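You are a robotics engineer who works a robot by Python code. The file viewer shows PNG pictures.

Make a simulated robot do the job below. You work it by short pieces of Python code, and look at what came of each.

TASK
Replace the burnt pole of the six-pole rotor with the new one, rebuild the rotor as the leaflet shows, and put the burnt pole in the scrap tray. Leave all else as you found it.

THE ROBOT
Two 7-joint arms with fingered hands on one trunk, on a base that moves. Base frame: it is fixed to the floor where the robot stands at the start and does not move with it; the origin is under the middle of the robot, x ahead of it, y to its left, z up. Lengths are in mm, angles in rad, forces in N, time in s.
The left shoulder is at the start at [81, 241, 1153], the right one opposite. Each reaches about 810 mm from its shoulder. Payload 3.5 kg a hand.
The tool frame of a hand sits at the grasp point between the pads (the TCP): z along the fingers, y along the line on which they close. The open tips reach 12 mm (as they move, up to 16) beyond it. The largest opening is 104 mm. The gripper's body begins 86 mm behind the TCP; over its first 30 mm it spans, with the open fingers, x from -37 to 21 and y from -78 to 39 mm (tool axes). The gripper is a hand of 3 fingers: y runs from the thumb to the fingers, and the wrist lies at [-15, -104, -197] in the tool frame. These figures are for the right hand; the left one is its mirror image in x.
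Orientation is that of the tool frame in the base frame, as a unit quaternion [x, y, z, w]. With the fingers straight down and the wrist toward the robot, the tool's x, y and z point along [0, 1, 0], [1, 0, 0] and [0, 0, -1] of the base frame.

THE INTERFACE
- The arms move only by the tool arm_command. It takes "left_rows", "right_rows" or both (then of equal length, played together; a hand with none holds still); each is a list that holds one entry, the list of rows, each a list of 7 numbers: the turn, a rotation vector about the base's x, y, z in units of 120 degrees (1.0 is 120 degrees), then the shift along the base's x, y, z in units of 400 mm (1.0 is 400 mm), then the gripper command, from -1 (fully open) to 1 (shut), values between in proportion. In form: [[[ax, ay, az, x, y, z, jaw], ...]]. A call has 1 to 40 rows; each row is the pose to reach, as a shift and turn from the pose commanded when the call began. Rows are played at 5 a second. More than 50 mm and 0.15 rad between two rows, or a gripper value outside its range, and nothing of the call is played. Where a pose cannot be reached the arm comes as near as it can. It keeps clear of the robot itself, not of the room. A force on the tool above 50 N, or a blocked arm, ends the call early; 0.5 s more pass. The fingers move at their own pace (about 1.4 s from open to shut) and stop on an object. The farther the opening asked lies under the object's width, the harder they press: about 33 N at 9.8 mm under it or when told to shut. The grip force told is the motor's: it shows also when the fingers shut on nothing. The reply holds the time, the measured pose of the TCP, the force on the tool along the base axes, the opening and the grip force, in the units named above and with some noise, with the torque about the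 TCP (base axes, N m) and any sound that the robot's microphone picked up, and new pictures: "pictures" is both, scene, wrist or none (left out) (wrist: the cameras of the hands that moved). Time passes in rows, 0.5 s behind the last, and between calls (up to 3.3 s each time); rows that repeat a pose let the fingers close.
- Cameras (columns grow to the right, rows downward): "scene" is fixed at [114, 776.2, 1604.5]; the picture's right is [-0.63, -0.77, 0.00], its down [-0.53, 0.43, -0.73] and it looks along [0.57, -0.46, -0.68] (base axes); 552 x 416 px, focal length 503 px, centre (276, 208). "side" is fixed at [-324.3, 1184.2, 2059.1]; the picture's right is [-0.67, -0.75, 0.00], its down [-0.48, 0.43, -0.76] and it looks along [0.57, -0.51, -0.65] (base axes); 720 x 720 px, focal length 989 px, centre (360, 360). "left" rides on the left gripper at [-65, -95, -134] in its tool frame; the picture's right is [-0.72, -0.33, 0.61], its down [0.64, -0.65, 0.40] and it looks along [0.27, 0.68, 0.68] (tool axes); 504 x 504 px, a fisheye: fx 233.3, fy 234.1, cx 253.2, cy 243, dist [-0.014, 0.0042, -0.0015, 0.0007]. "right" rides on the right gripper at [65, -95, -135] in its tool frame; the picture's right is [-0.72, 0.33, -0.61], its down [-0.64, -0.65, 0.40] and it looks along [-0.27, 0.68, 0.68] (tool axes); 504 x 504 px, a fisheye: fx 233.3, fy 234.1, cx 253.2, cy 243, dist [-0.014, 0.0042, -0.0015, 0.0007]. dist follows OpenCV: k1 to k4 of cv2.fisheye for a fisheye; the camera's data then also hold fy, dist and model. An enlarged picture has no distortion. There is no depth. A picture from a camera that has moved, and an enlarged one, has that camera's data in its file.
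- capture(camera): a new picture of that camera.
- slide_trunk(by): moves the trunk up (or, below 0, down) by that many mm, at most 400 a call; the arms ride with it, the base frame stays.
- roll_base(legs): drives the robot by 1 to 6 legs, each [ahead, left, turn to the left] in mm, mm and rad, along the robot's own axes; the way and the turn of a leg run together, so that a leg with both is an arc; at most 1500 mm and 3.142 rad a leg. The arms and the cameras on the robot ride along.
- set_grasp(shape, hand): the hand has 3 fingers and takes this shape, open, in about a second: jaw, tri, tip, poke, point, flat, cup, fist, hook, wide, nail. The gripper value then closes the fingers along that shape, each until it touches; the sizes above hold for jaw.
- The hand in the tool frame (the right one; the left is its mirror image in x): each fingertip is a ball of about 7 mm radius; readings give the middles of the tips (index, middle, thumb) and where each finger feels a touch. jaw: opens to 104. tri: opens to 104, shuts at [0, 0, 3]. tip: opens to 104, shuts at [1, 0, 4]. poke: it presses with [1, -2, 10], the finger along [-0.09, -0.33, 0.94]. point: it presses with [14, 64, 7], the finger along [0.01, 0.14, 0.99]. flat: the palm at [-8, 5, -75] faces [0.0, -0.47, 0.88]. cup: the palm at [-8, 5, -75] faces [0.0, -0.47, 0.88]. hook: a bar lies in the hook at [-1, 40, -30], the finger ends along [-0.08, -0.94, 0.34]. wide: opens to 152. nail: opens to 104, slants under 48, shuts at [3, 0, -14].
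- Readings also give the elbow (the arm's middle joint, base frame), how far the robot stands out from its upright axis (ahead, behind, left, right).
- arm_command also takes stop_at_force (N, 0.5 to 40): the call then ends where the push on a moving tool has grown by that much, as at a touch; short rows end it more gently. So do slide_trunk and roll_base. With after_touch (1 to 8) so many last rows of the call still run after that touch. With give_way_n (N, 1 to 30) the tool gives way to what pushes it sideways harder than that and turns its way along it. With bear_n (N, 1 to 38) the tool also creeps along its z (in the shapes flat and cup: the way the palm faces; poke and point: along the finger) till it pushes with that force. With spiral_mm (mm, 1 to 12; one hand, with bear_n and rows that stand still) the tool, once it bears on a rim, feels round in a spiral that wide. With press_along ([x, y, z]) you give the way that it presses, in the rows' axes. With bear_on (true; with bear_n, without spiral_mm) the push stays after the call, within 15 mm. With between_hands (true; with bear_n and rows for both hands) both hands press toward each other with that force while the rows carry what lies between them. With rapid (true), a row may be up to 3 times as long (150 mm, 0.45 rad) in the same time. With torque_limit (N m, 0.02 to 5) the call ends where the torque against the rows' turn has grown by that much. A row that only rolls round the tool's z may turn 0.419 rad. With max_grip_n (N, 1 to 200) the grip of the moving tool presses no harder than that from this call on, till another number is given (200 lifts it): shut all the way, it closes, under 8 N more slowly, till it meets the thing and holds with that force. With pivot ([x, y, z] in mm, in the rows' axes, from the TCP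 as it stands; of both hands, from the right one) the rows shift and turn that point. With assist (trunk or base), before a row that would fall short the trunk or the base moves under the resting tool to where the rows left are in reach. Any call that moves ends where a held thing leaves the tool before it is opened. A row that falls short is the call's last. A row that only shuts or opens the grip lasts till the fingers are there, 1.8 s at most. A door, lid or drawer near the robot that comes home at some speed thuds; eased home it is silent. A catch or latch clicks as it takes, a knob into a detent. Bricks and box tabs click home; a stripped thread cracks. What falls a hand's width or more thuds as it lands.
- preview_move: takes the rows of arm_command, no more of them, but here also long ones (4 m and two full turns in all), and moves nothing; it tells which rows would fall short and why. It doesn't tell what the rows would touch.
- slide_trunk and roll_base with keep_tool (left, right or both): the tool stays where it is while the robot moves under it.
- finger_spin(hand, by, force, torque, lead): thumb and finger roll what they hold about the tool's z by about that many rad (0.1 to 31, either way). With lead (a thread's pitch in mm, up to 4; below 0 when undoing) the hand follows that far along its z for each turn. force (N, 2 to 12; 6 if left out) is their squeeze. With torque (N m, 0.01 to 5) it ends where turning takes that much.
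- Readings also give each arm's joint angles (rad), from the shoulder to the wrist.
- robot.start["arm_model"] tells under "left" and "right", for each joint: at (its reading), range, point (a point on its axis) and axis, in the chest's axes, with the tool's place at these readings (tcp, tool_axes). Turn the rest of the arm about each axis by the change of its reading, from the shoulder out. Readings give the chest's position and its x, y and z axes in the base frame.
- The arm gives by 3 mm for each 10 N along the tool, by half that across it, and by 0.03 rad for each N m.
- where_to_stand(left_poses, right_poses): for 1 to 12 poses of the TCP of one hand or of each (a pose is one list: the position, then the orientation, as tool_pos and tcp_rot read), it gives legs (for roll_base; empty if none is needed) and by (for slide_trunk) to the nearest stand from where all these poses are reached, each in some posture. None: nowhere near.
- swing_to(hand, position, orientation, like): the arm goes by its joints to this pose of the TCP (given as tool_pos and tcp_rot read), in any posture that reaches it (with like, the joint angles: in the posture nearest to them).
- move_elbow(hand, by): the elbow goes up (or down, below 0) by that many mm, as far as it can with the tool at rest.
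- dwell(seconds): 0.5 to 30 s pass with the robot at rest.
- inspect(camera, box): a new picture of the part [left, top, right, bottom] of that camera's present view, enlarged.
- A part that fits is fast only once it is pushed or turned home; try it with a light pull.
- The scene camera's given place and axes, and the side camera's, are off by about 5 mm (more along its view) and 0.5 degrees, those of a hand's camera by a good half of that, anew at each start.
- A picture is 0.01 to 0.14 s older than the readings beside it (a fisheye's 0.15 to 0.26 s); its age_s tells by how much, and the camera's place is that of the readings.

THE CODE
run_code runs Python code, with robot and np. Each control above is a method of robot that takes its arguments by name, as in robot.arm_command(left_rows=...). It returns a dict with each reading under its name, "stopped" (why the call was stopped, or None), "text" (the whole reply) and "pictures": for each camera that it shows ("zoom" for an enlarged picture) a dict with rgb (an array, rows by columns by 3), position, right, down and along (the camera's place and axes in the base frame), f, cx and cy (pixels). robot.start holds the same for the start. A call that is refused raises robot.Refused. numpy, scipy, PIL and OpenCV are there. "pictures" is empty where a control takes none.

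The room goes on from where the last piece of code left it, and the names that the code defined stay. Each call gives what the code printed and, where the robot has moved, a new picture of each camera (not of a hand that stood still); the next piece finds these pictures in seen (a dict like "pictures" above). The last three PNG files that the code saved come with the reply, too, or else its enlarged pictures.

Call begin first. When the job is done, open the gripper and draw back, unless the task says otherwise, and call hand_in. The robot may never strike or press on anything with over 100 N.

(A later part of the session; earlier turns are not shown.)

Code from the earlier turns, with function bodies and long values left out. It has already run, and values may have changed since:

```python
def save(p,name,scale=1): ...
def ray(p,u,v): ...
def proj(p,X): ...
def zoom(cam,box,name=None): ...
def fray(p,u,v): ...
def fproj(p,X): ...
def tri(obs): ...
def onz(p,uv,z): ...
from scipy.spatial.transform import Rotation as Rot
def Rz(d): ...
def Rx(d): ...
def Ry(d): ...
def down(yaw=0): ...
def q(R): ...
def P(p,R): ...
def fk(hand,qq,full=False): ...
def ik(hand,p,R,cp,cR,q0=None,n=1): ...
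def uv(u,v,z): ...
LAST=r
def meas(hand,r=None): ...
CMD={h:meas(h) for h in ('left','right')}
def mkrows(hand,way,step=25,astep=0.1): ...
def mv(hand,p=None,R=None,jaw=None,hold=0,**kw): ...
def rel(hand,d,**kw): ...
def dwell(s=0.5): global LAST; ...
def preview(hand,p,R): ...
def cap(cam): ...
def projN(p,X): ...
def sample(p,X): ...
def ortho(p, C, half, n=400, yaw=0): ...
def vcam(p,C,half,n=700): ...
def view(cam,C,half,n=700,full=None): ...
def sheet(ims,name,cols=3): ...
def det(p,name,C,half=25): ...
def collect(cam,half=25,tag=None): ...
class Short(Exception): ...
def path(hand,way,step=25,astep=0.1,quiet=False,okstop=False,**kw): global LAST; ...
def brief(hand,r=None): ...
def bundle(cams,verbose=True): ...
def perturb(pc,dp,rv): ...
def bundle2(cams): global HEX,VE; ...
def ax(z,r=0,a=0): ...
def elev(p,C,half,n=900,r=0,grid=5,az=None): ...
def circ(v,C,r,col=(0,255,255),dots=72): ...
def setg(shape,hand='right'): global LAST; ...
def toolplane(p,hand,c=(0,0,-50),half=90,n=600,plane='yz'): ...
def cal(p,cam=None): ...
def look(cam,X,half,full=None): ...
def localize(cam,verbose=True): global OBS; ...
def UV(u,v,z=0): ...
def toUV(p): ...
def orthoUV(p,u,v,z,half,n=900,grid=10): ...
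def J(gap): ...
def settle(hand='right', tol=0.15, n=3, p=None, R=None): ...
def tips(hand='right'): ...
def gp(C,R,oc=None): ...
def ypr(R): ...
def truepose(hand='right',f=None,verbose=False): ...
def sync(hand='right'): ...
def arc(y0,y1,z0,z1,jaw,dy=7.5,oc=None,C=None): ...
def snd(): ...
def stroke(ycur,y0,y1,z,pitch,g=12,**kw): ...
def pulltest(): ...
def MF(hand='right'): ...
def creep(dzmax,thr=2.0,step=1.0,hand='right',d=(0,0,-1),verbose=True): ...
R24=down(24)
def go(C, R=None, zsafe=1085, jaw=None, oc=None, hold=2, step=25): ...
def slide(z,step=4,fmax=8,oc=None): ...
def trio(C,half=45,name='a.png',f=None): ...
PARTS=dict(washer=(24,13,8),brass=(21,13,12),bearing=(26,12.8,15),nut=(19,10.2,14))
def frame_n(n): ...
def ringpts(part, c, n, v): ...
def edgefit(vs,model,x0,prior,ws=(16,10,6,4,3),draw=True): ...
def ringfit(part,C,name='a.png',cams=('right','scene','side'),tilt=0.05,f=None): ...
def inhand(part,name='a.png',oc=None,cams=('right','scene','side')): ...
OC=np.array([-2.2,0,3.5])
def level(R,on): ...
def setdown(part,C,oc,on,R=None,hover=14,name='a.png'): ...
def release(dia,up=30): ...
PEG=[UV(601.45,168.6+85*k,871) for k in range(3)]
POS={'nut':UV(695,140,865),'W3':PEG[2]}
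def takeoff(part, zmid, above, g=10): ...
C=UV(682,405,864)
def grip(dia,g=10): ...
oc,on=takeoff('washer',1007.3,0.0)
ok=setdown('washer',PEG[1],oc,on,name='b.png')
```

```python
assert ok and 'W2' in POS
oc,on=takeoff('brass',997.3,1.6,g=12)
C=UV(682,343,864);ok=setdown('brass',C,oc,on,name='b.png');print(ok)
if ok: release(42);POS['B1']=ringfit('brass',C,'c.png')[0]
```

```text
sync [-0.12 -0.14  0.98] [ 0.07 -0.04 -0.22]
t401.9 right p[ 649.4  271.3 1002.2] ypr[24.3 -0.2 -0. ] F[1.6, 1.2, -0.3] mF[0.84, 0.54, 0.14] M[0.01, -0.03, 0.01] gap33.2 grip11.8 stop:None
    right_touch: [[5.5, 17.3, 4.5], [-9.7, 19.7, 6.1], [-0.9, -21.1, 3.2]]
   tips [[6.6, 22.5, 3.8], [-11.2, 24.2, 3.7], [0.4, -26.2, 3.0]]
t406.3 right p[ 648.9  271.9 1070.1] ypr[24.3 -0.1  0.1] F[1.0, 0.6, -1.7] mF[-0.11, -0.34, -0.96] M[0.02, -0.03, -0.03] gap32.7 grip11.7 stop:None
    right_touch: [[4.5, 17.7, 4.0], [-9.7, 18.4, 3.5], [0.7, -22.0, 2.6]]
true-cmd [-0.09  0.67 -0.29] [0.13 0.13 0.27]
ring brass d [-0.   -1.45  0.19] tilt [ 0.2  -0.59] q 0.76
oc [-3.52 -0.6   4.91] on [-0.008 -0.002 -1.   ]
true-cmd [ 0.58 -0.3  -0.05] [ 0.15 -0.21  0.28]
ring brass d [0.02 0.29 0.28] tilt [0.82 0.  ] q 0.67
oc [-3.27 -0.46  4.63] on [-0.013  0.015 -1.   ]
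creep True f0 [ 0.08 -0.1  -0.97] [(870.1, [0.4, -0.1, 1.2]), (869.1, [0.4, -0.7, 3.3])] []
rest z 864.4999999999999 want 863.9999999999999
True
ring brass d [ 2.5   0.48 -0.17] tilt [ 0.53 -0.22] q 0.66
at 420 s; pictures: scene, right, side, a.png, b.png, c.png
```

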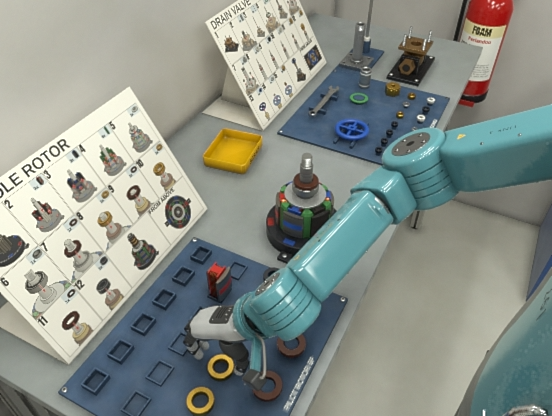

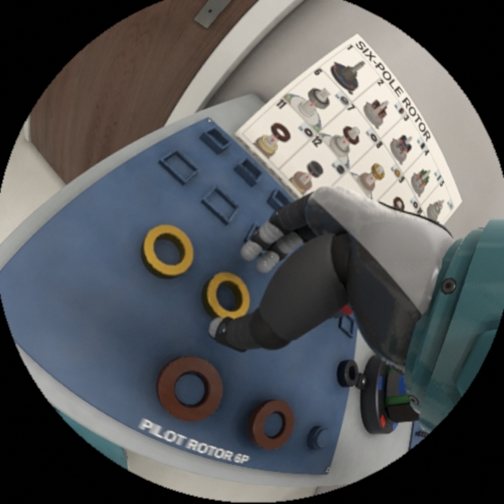

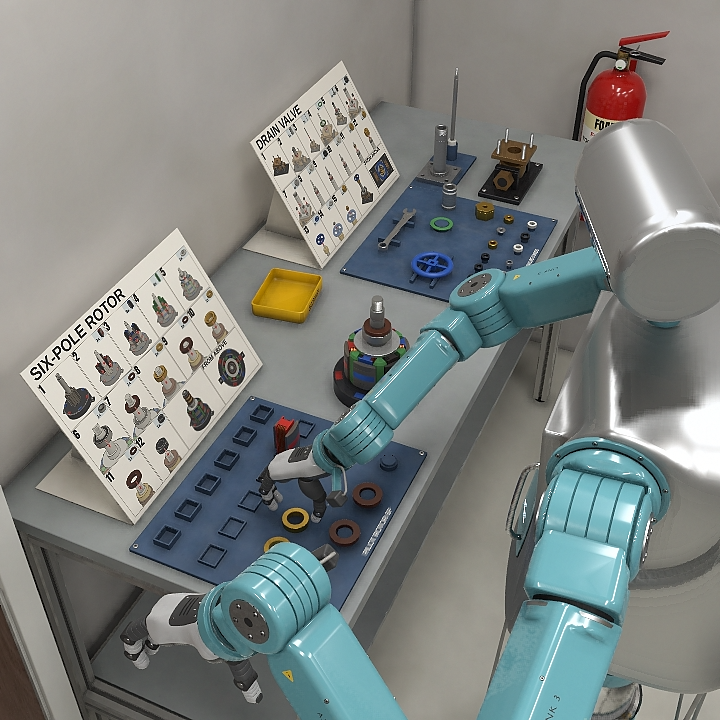

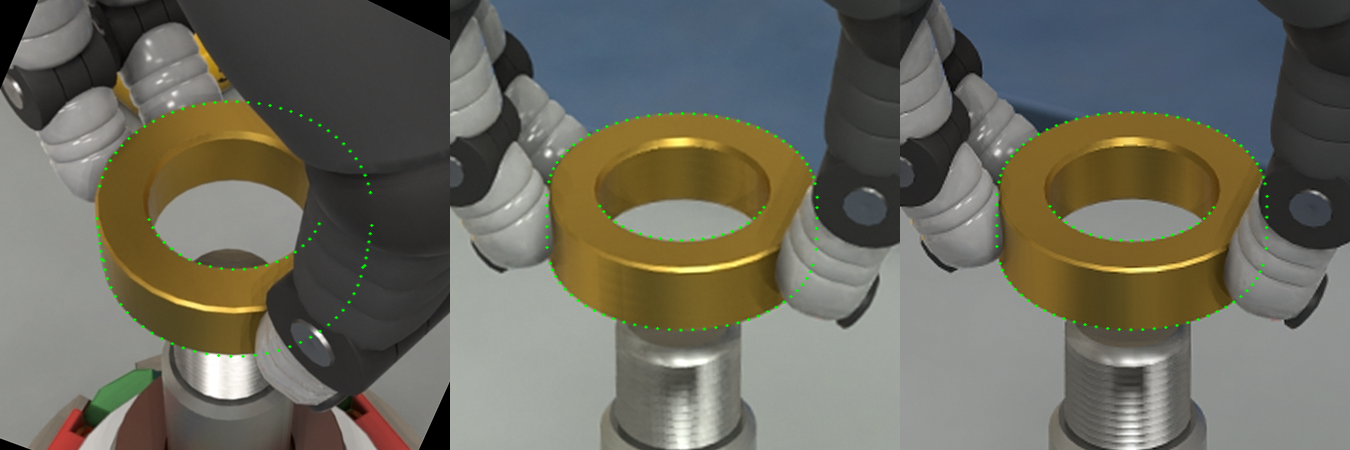

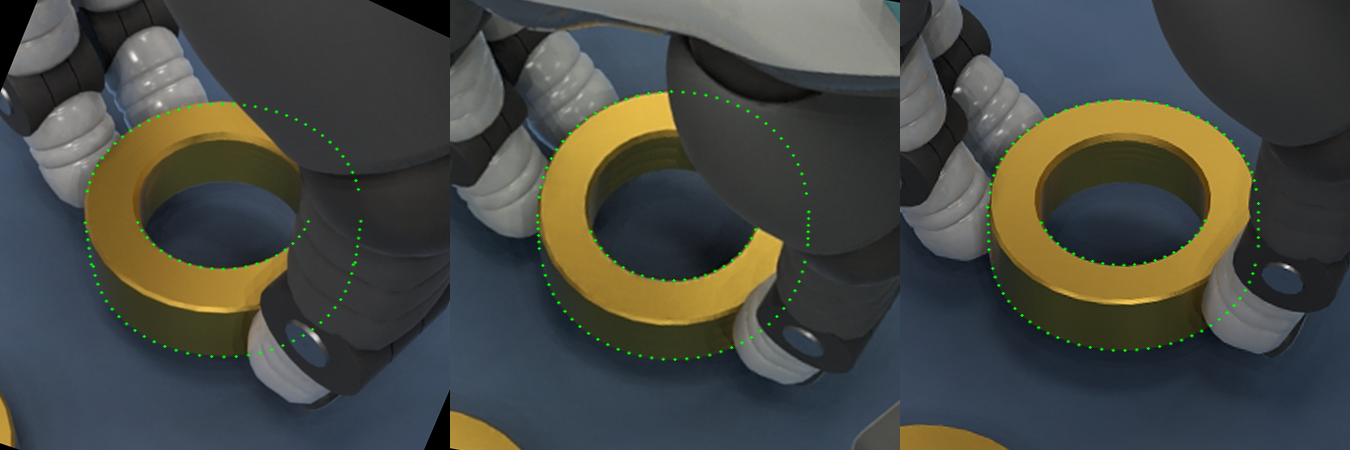

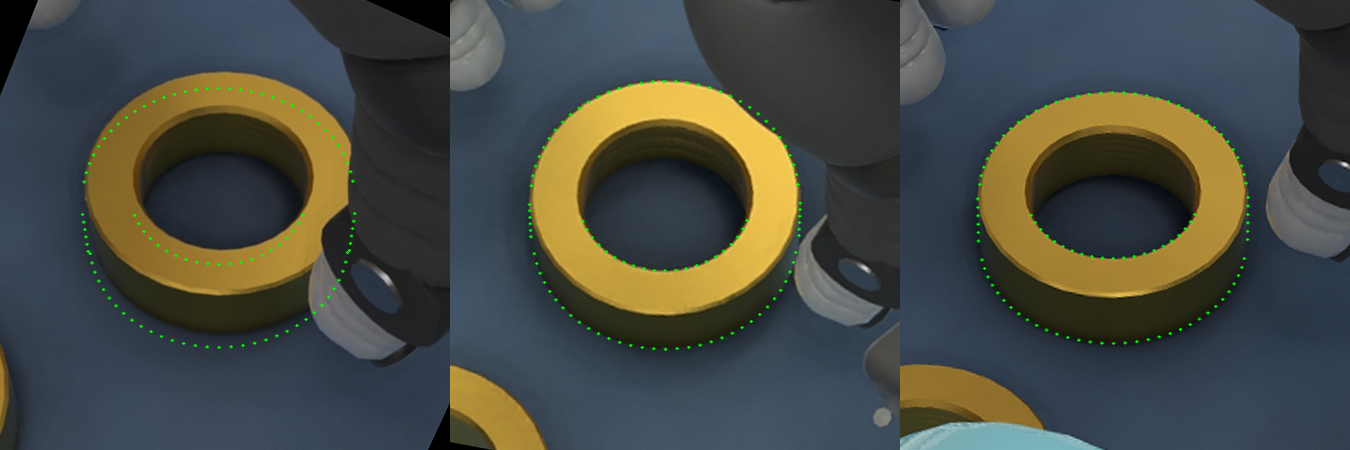

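```python
oc,on=takeoff('washer',987.3,1.5,g=9)
ok=setdown('washer',PEG[0],oc,on,name='b.png');print(ok)
if ok: release(48);POS['W1']=ringfit('washer',PEG[0],'c.png')[0]
```

```text
sync [-0.6  -0.12  0.01] [-0.11  0.23 -0.11]
t433.0 right p[648.5 271.  992.3] ypr[24.   0.3 -0. ] F[-0.5, -0.9, -0.5] mF[0.02, 0.23, 0.47] M[0.0, -0.01, -0.04] gap40.4 grip9.0 stop:None
    right_touch: [[4.2, 22.0, 4.2], [-11.0, 23.5, 3.4], [-1.1, -23.7, 2.9]]
   tips [[5.0, 25.9, 5.0], [-12.2, 27.9, 3.9], [-0.4, -29.1, 3.4]]
t437.8 right p[ 648.7  271.4 1071. ] ypr[23.8  0.2  0. ] F[-0.5, -0.4, -0.1] mF[-0.1, -0.06, 0.1] M[-0.02, 0.0, 0.02] gap40.9 grip9.0 stop:None
    right_touch: [[4.2, 21.8, 3.7], [-8.7, 23.0, 4.1], [-1.3, -23.7, 3.3]]
true-cmd [-0.48 -0.11 -0.04] [-0.14  0.22 -0.06]
ring washer d [ 0.44 -1.49 -0.13] tilt [ 0.94 -1.14] q 0.75
oc [-3.74 -0.21  5.13] on [-0.026  0.002 -1.   ]
true-cmd [-0.58 -0.37 -0.25] [ 0.01 -0.35 -0.14]
ring washer d [-0.37  0.29 -0.14] tilt [-0.17 -0.38] q 0.75
oc [-3.33 -0.42  5.25] on [-0.033  0.003 -0.999]
creep True f0 [-0.11  0.21 -0.07] [(877.6, [-0.4, -0.2, 0.6]), (876.6, [-1.4, -0.2, 0.4]), (875.6, [-0.5, -0.1, 0.2]), (874.6, [-0.3, -0.7, 1.8])] []
rest z 869.4999999999999 want 870.9999999999999
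True
ring washer d [ 1.15 -0.64 -0.42] tilt [ 0.3  -0.22] q 0.9
at 452 s; pictures: scene, right, side, a.png, b.png, c.png
```

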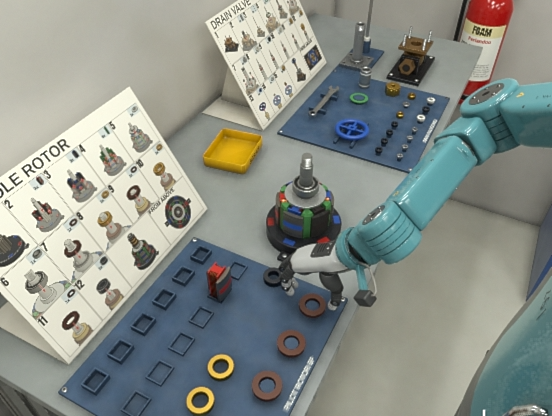

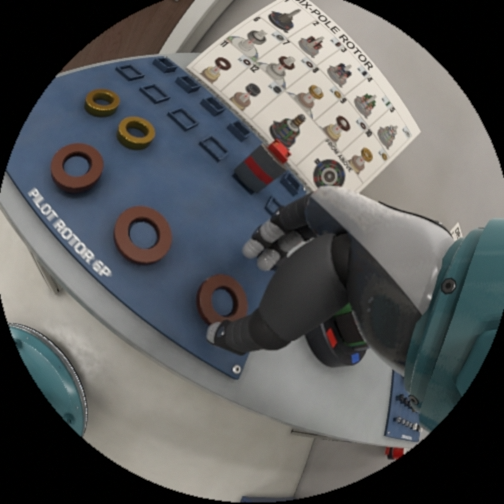

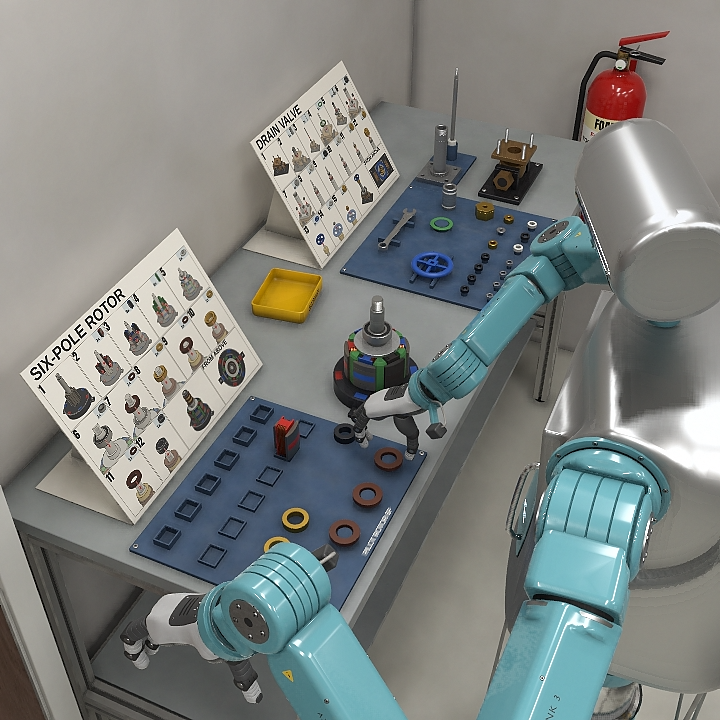

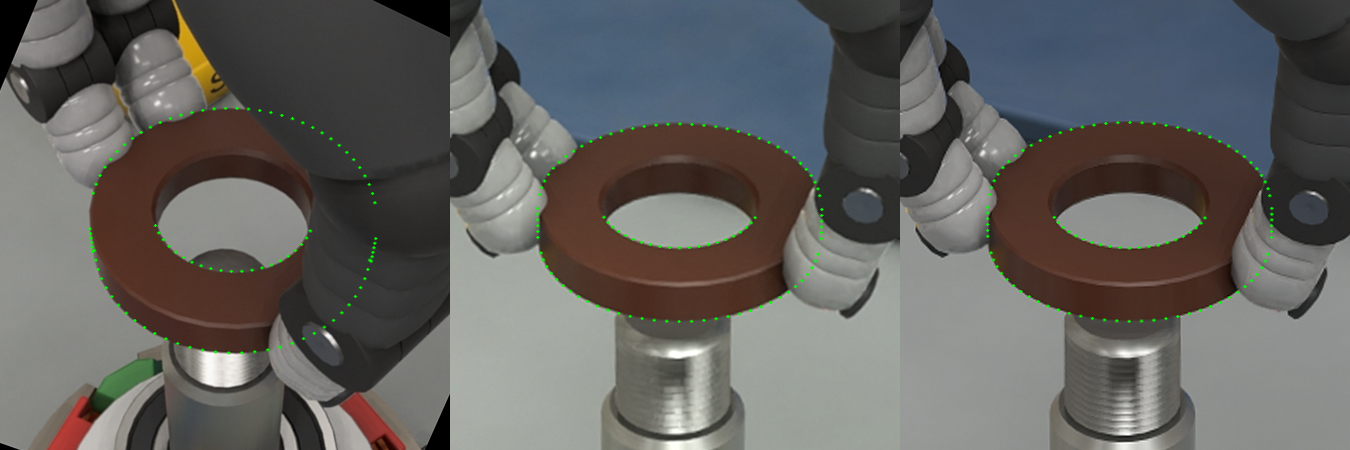

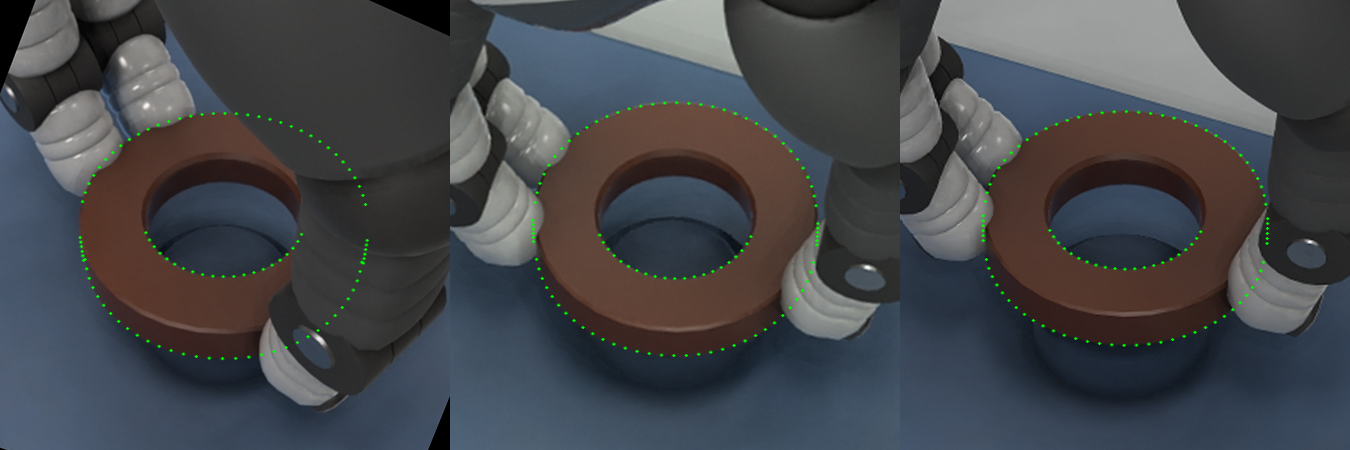

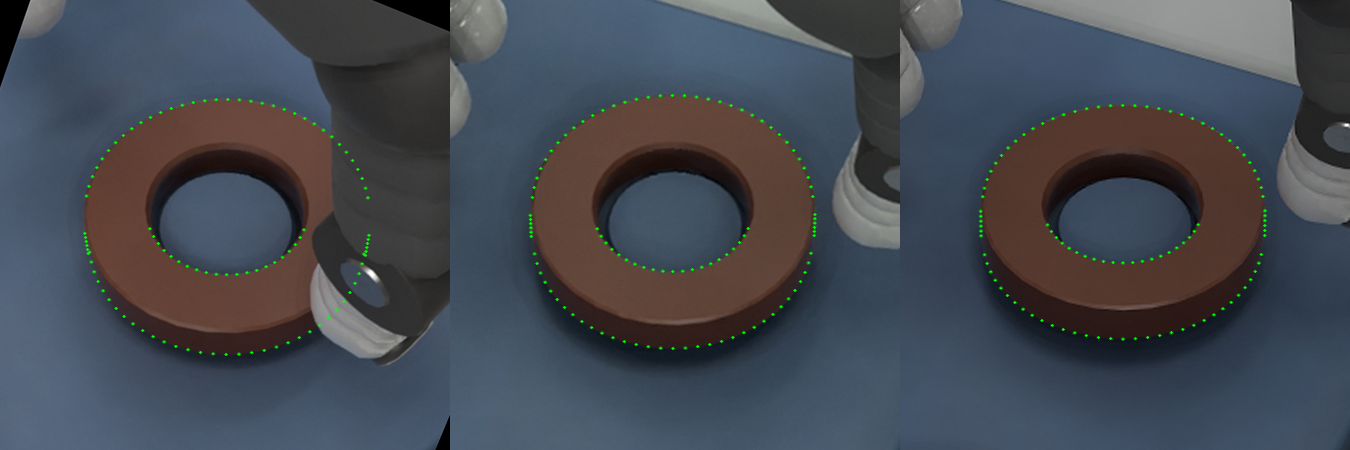

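```python
OC=np.array([-2.6,-0.2,3.5])
go(ax(1062),jaw=J(70));sync()
mv('right',gp(ax(980),R24),R24,step=10,hold=2,stop_at_force=5)
if not LAST['stopped']:
    hit=creep(15,thr=1.5);print(CMD['right'][0]);brief('right')
trio(ax(1005),70);
```

```text
sync [ 1.24  1.05 -0.4 ] [-0.02  0.16 -0.02]
t460.6 right p[650.2 271.1 984.3] ypr[24.1  0.1  0.1] F[-0.5, 0.0, 0.0] mF[-0.3, 0.32, -0.21] M[-0.05, 0.01, 0.01] gap69.6 grip0.0 stop:None
creep False f0 [ 0.14  0.06 -0.34] [(982.5, [-0.1, 0.1, 0.5]), (981.5, [-0.3, 0.2, 0.3]), (980.5, [-0.1, -0.1, 0.2]), (979.5, [-0.3, 0.3, 0.5]), (978.5, [-0.3, -0.1, 0.5]), (977.5, [-0.1, 0.2, 0.4]), (976.5, [-0.4, 0.0, 0.4]), (975.5, [-0.2, -0.1, 0.0]), (974.5, [-0.2, 0.1, 0.2]), (973.5, [-0.2, 0.0, 0.5]), (972.5, [0.1, -0.3, 0.2]), (971.5, [-0.1, 0.4, 0.6]), (970.5, [-0.3, 0.2, 0.6]), (969.5, [-0.1, 0.3, 1.0]), (968.5, [0.3, -0.1, 1.3])] []
[649.175 271.327 968.5  ]
t474.7 right p[648.5 272.2 968.5] ypr[24.1  0.1  0.1] F[-0.1, -0.1, 1.1] mF[0.47, -0.07, 0.97] M[-0.03, 0.03, 0.01] gap69.6 grip0.0 stop:None
at 475 s; pictures: scene, right, side, a.png
```

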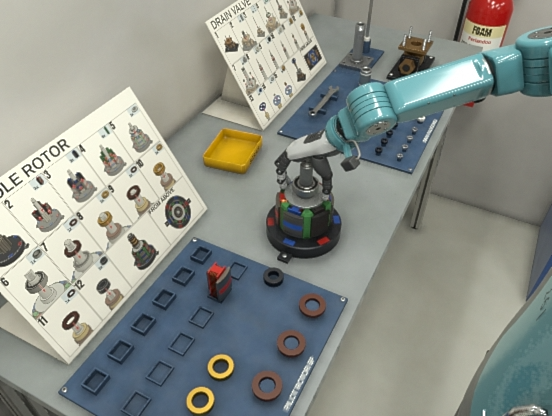

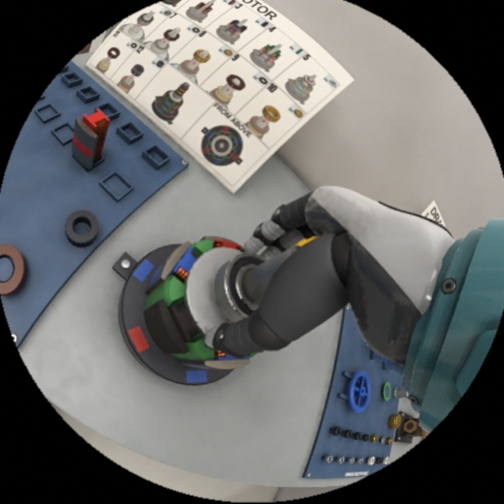

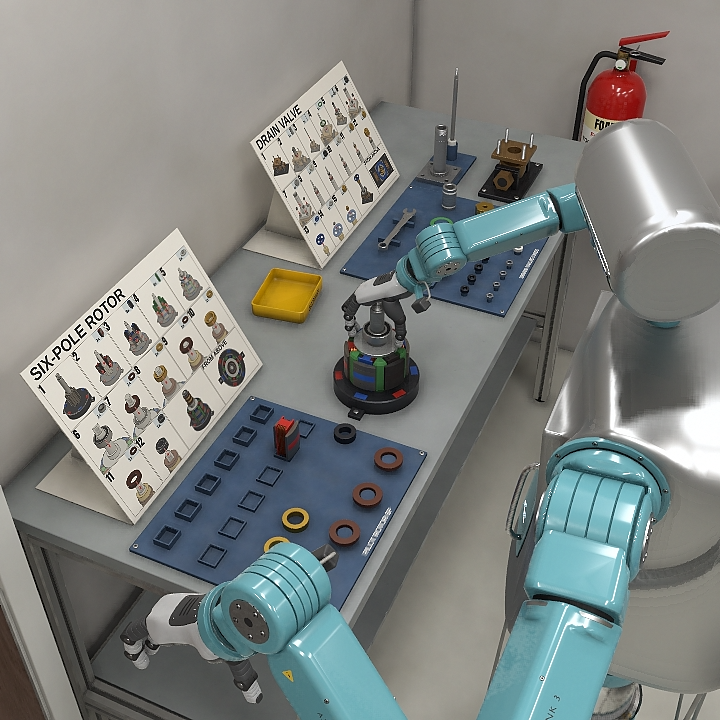

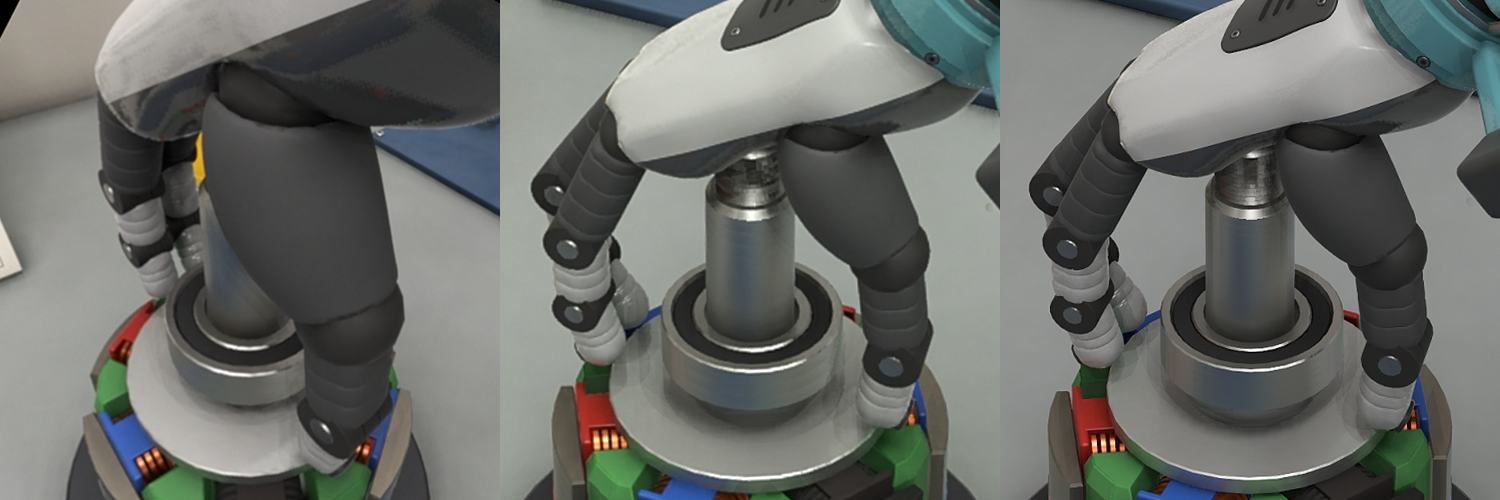

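```python
oc=OC+[0,0,1.2]
mv('right',gp(ax(985),R24,oc),step=6,quiet=True);mv('right',gp(ax(975.8),R24,oc),step=6,hold=1,quiet=True)
grip(52,14)
for z in (978,981,986):
    mv('right',gp(ax(z),R24,oc),step=1.5,hold=3)
slide(1068,oc=oc)
oc,on=inhand('bearing','a.png',oc)
```

```text
t479.6 right p[650.  271.8 981.7] ypr[23.9  0.   0. ] F[1.3, -0.5, 0.1] mF[0.42, 0.27, 0.28] M[0.01, -0.01, -0.03] gap42.0 grip14.3 stop:None
    right_touch: [[4.5, 23.7, 3.9], [-11.0, 24.5, 3.8], [-1.2, -26.0, 3.1]]
   tips [[6.6, 27.9, 4.1], [-11.8, 29.8, 4.0], [-0.1, -30.7, 3.5]]
t480.7 right p[650.5 272.2 982.6] ypr[23.9  0.1 -0.1] F[0.6, 1.6, -2.3] mF[0.55, 0.93, -1.84] M[0.0, -0.02, 0.01] gap43.2 grip14.3 stop:None
    right_touch: [[5.1, 23.0, 3.3], [-10.3, 24.0, 3.8], [-1.9, -26.6, 2.3]]
t481.8 right p[650.  271.7 985.9] ypr[23.9  0.1 -0.1] F[0.2, 0.8, -2.1] mF[0.3, 1.11, -1.88] M[-0.02, -0.01, -0.03] gap43.3 grip14.2 stop:None
    right_touch: [[4.5, 23.5, 4.3], [-10.1, 23.5, 2.9], [-0.9, -26.9, 2.3]]
t483.5 right p[648.7 270.3 990.2] ypr[23.9  0.1  0.1] F[1.6, 1.5, -2.9] mF[1.84, 1.8, -2.36] M[0.04, 0.02, -0.01] gap43.3 grip14.1 stop:None
    right_touch: [[4.8, 22.9, 4.4], [-9.8, 24.0, 4.7], [-0.3, -25.8, 3.4]]
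t488.5 right p[ 648.5  271.9 1073. ] ypr[23.9  0.1 -0.1] F[-0.3, -0.2, -0.9] mF[-0.24, -0.03, -1.14] M[-0.01, 0.04, 0.02] gap43.0 grip14.4 stop:None
    right_touch: [[3.9, 22.8, 3.5], [-9.6, 24.0, 3.9], [-1.1, -27.1, 3.0]]
true-cmd [-0.11 -0.7  -0.22] [-0.05  0.18 -0.03]
ring bearing d [ 0.48 -0.95 -2.15] tilt [ 0.04 -3.3 ] q 0.51
oc [-3.66 -0.14  6.85] on [-0.052 -0.026 -0.998]
at 489 s; pictures: scene, right, side, a.png
```

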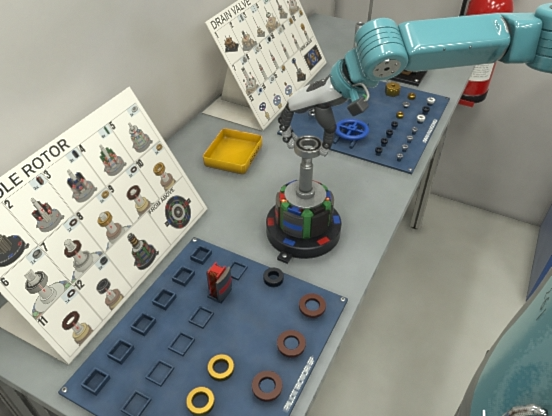

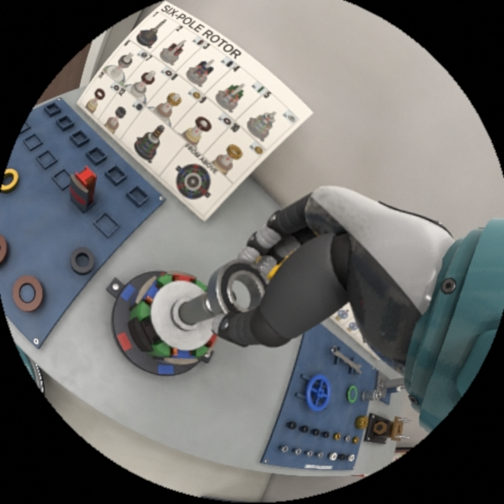

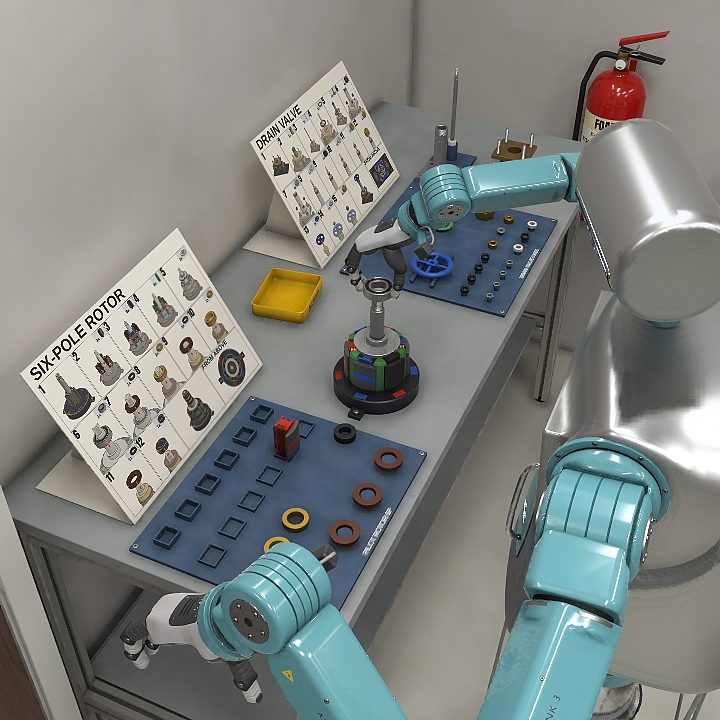

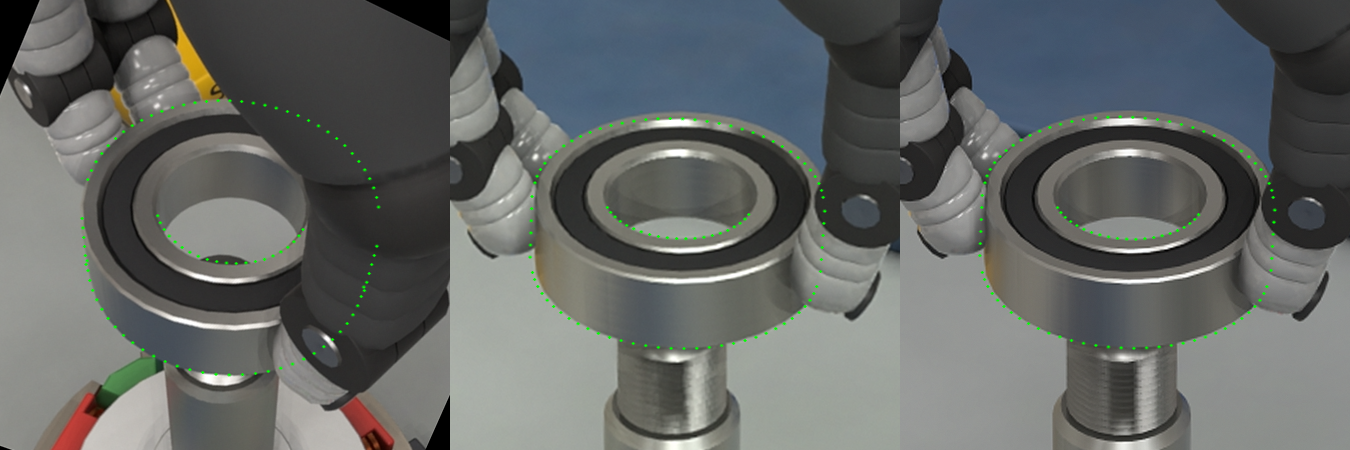

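```python
def ringpts(part,c,n,v):
    Ro,Ri,H=PARTS[part];a,b,n=frame_n(n);d=v['position']-c;t0=np.arctan2(d@b,d@a);out=[]
    def add(r,h,ts):
        t=t0+np.radians(ts);P=c+h*n+r*(np.cos(t)[:,None]*a+np.sin(t)[:,None]*b);T=-np.sin(t)[:,None]*a+np.cos(t)[:,None]*b;out.append((P,T))
    add(Ro-0.25,-H/2+0.15,np.arange(-80,81,5.))
    if part=='bearing':
        add(23.3,H/2,np.arange(-95,96,5.));add(17.3,H/2,np.arange(85,276,6.))
    else:
        add(Ro-0.25,H/2-0.15,np.arange(95,266,5.));add(Ri+0.5,H/2-0.1,np.arange(-70,71,7.))
    for s in(-1,1):
        t=t0+s*np.arccos(Ro/np.hypot(d@a,d@b));hs=np.linspace(-H/2+1,H/2-1,6);out.append((c+hs[:,None]*n+Ro*(np.cos(t)*a+np.sin(t)*b),np.tile(n,(6,1))))
    return np.vstack([o[0] for o in out]),np.vstack([o[1] for o in out])
oc,on=inhand('bearing','a.png',oc)
```

```text
true-cmd [ 0.25 -0.24  0.17] [ 0.06  0.06 -0.03]
ring bearing d [-0.55 -0.24  0.15] tilt [ 1.13 -1.17] q 0.66
oc [-3.66 -0.74  6.7 ] on [-0.025  0.006 -1.   ]
at 489 s; pictures: a.png
```

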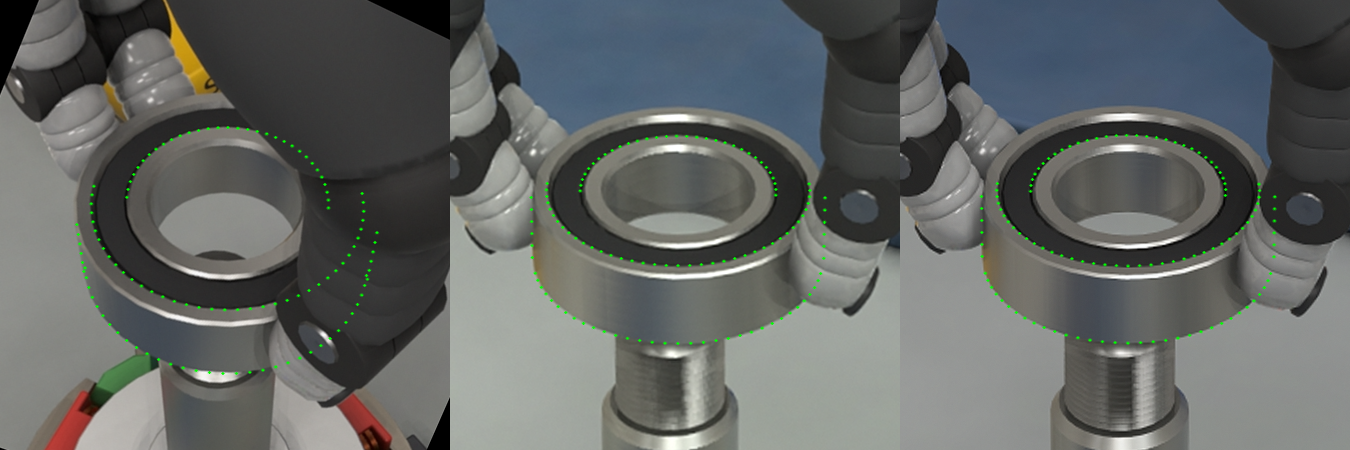

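```python
C=UV(682,283,865.5);ok=setdown('bearing',C,oc,on,name='b.png');print(ok)
if ok:
    release(52);POS['bearing']=ringfit('bearing',C,'a.png')[0]
    go(UV(640,120,1090),jaw=J(60))
    ps=look('side',ax(955),65)
    sheet([elev(ps,ax(955),45,720,r=0,grid=2),elev(ps,ax(955),45,720,r=41,grid=2)],'b.png')
    sheet([elev(ps,ax(960),25,720,r=19,grid=2),elev(look('side',ax(1030),40),ax(1030),25,720,r=12.5,grid=2)],'c.png')
```

```text
true-cmd [-0.98  0.46  0.53] [ 0.2  -0.07  0.38]
ring bearing d [ 0.13 -0.12 -0.77] tilt [ 0.99 -1.35] q 0.58
oc [-3.81 -0.68  7.47] on [-0.051  0.015 -0.999]
creep True f0 [ 0.29  0.04 -1.57] [(874.3, [-0.2, -0.0, 0.5]), (873.3, [-0.3, -0.1, 0.6]), (872.3, [-0.3, 0.0, 0.3]), (871.3, [0.2, -0.1, 1.9])] []
rest z 863.9999999999999 want 865.4999999999999
True
ring bearing d [ 0.53 -0.33 -1.46] tilt [ 1.83 -1.16] q 0.67
at 507 s; pictures: scene, right, side, a.png, b.png, c.png
```

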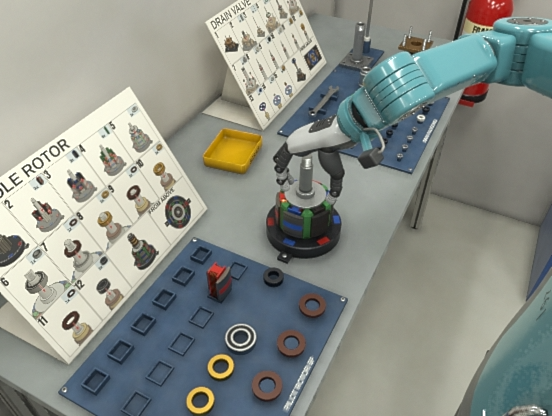

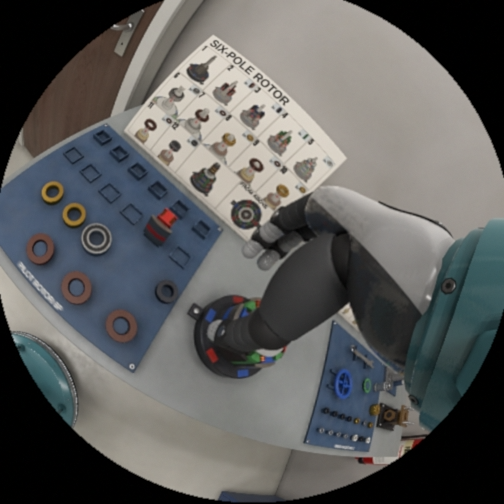

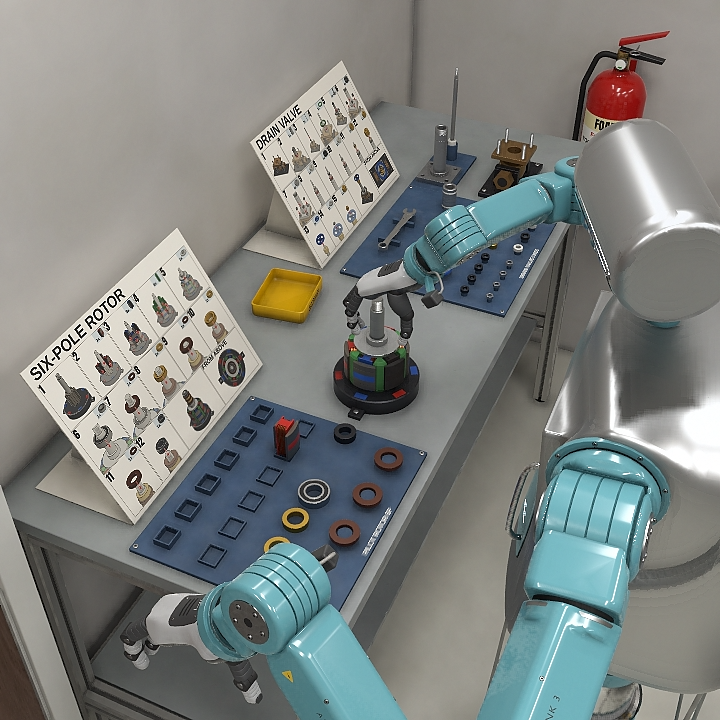

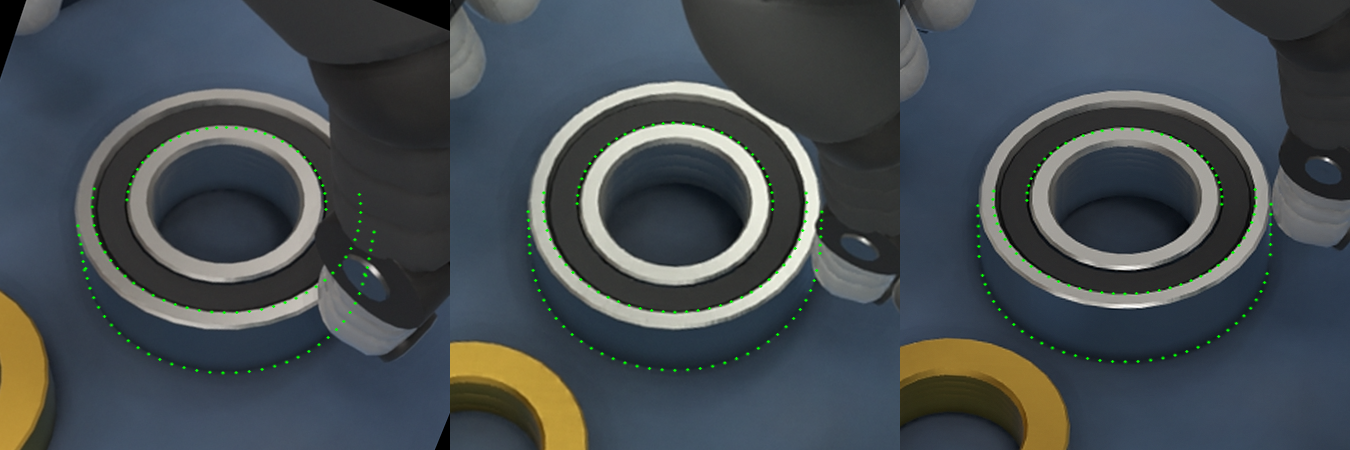

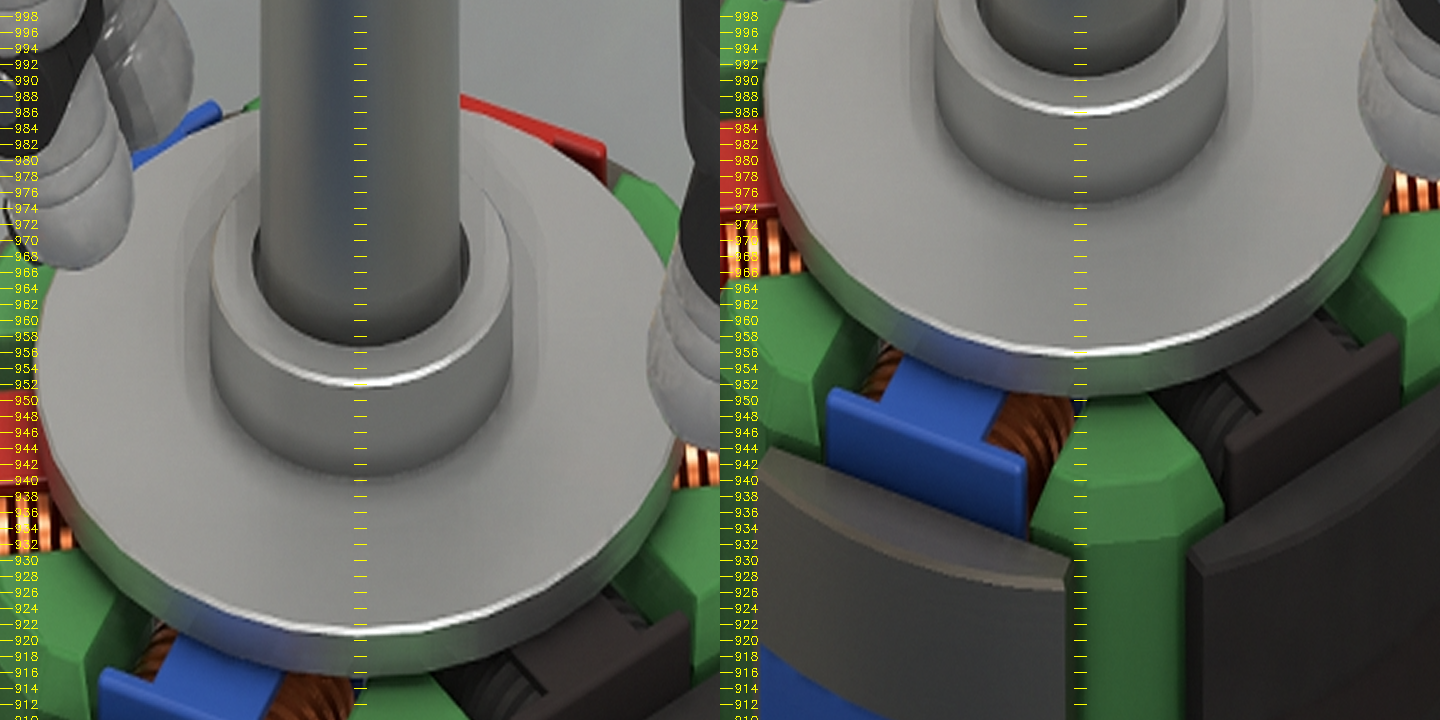

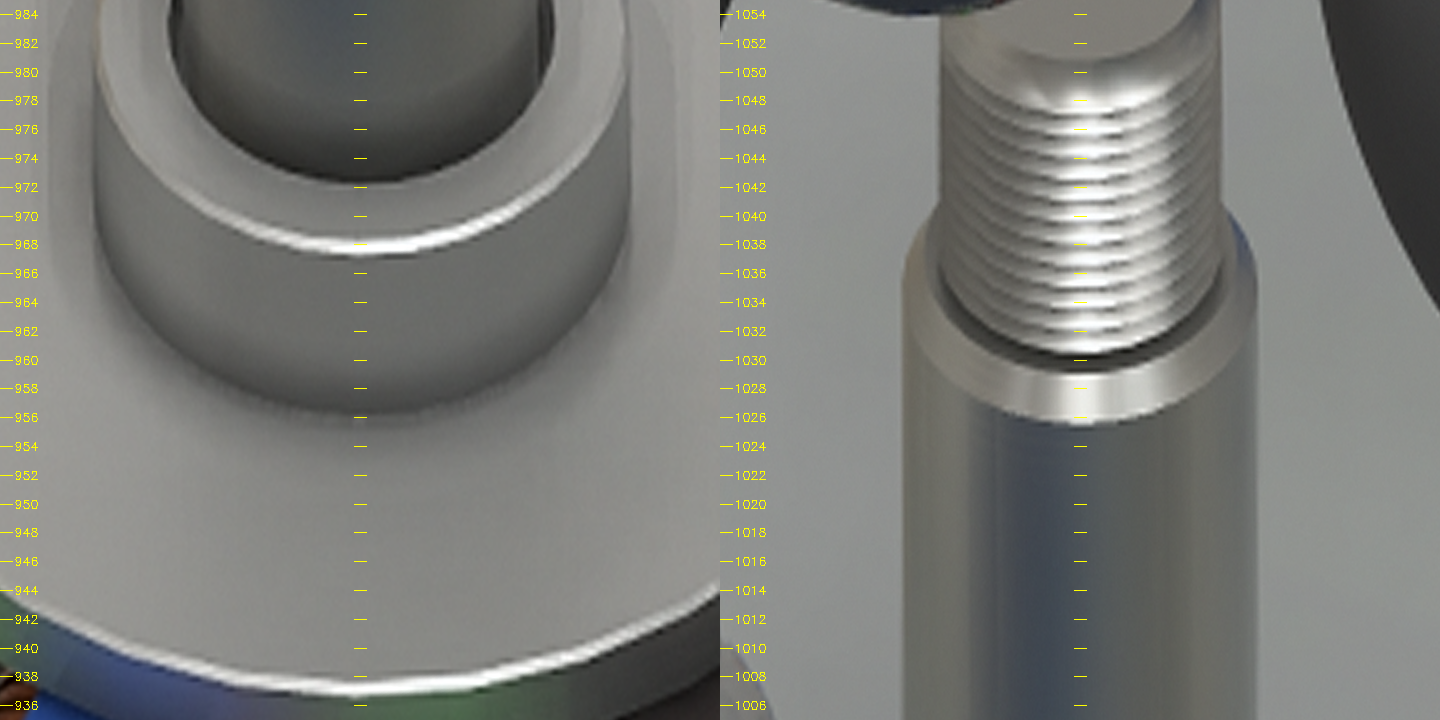

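```python
PARTS['plate']=(40.8,13,6)
_rp=ringpts
def ringpts(part,c,n,v):
    if part!='plate': return _rp(part,c,n,v)
    a,b,n=frame_n(n);d=v['position']-c;t0=np.arctan2(d@b,d@a);out=[]
    def add(r,h,ts):
        t=t0+np.radians(ts);P=c+h*n+r*(np.cos(t)[:,None]*a+np.sin(t)[:,None]*b);T=-np.sin(t)[:,None]*a+np.cos(t)[:,None]*b;out.append((P,T))
    add(40.6,-2.9,np.arange(-80,81,4.));add(40.6,2.9,np.arange(95,266,4.));add(13.6,15,np.arange(-70,71,7.))
    return np.vstack([o[0] for o in out]),np.vstack([o[1] for o in out])
go(ax(1062),jaw=J(58));sync()
mv('right',gp(ax(972),R24),R24,step=10,hold=2,stop_at_force=5)
creep(7,thr=1.6);sync()
trio(ax(965),55);
```

```text
sync [ 1.01 -0.02  0.4 ] [-0.05 -0.31 -0.38]
t514.2 right p[649.8 271.9 975.8] ypr[24.2 -0.3 -0.2] F[-0.3, 0.4, -0.1] mF[0.42, -0.07, -0.1] M[0.04, 0.0, 0.0] gap58.1 grip0.1 stop:None
creep True f0 [0.21 0.01 0.02] [(974.5, [-0.3, -0.3, 0.3]), (973.5, [0.1, 0.4, 0.0]), (972.5, [-0.5, 0.2, 0.3]), (971.5, [-0.1, 0.4, -0.1]), (970.5, [-0.3, 0.1, 0.6]), (969.5, [0.2, 0.3, 0.8]), (968.5, [0.8, 0.5, 2.0])] []
sync [ 0.32  0.27 -0.06] [-0.05 -0.12  0.16]
at 521 s; pictures: scene, right, side, a.png
```

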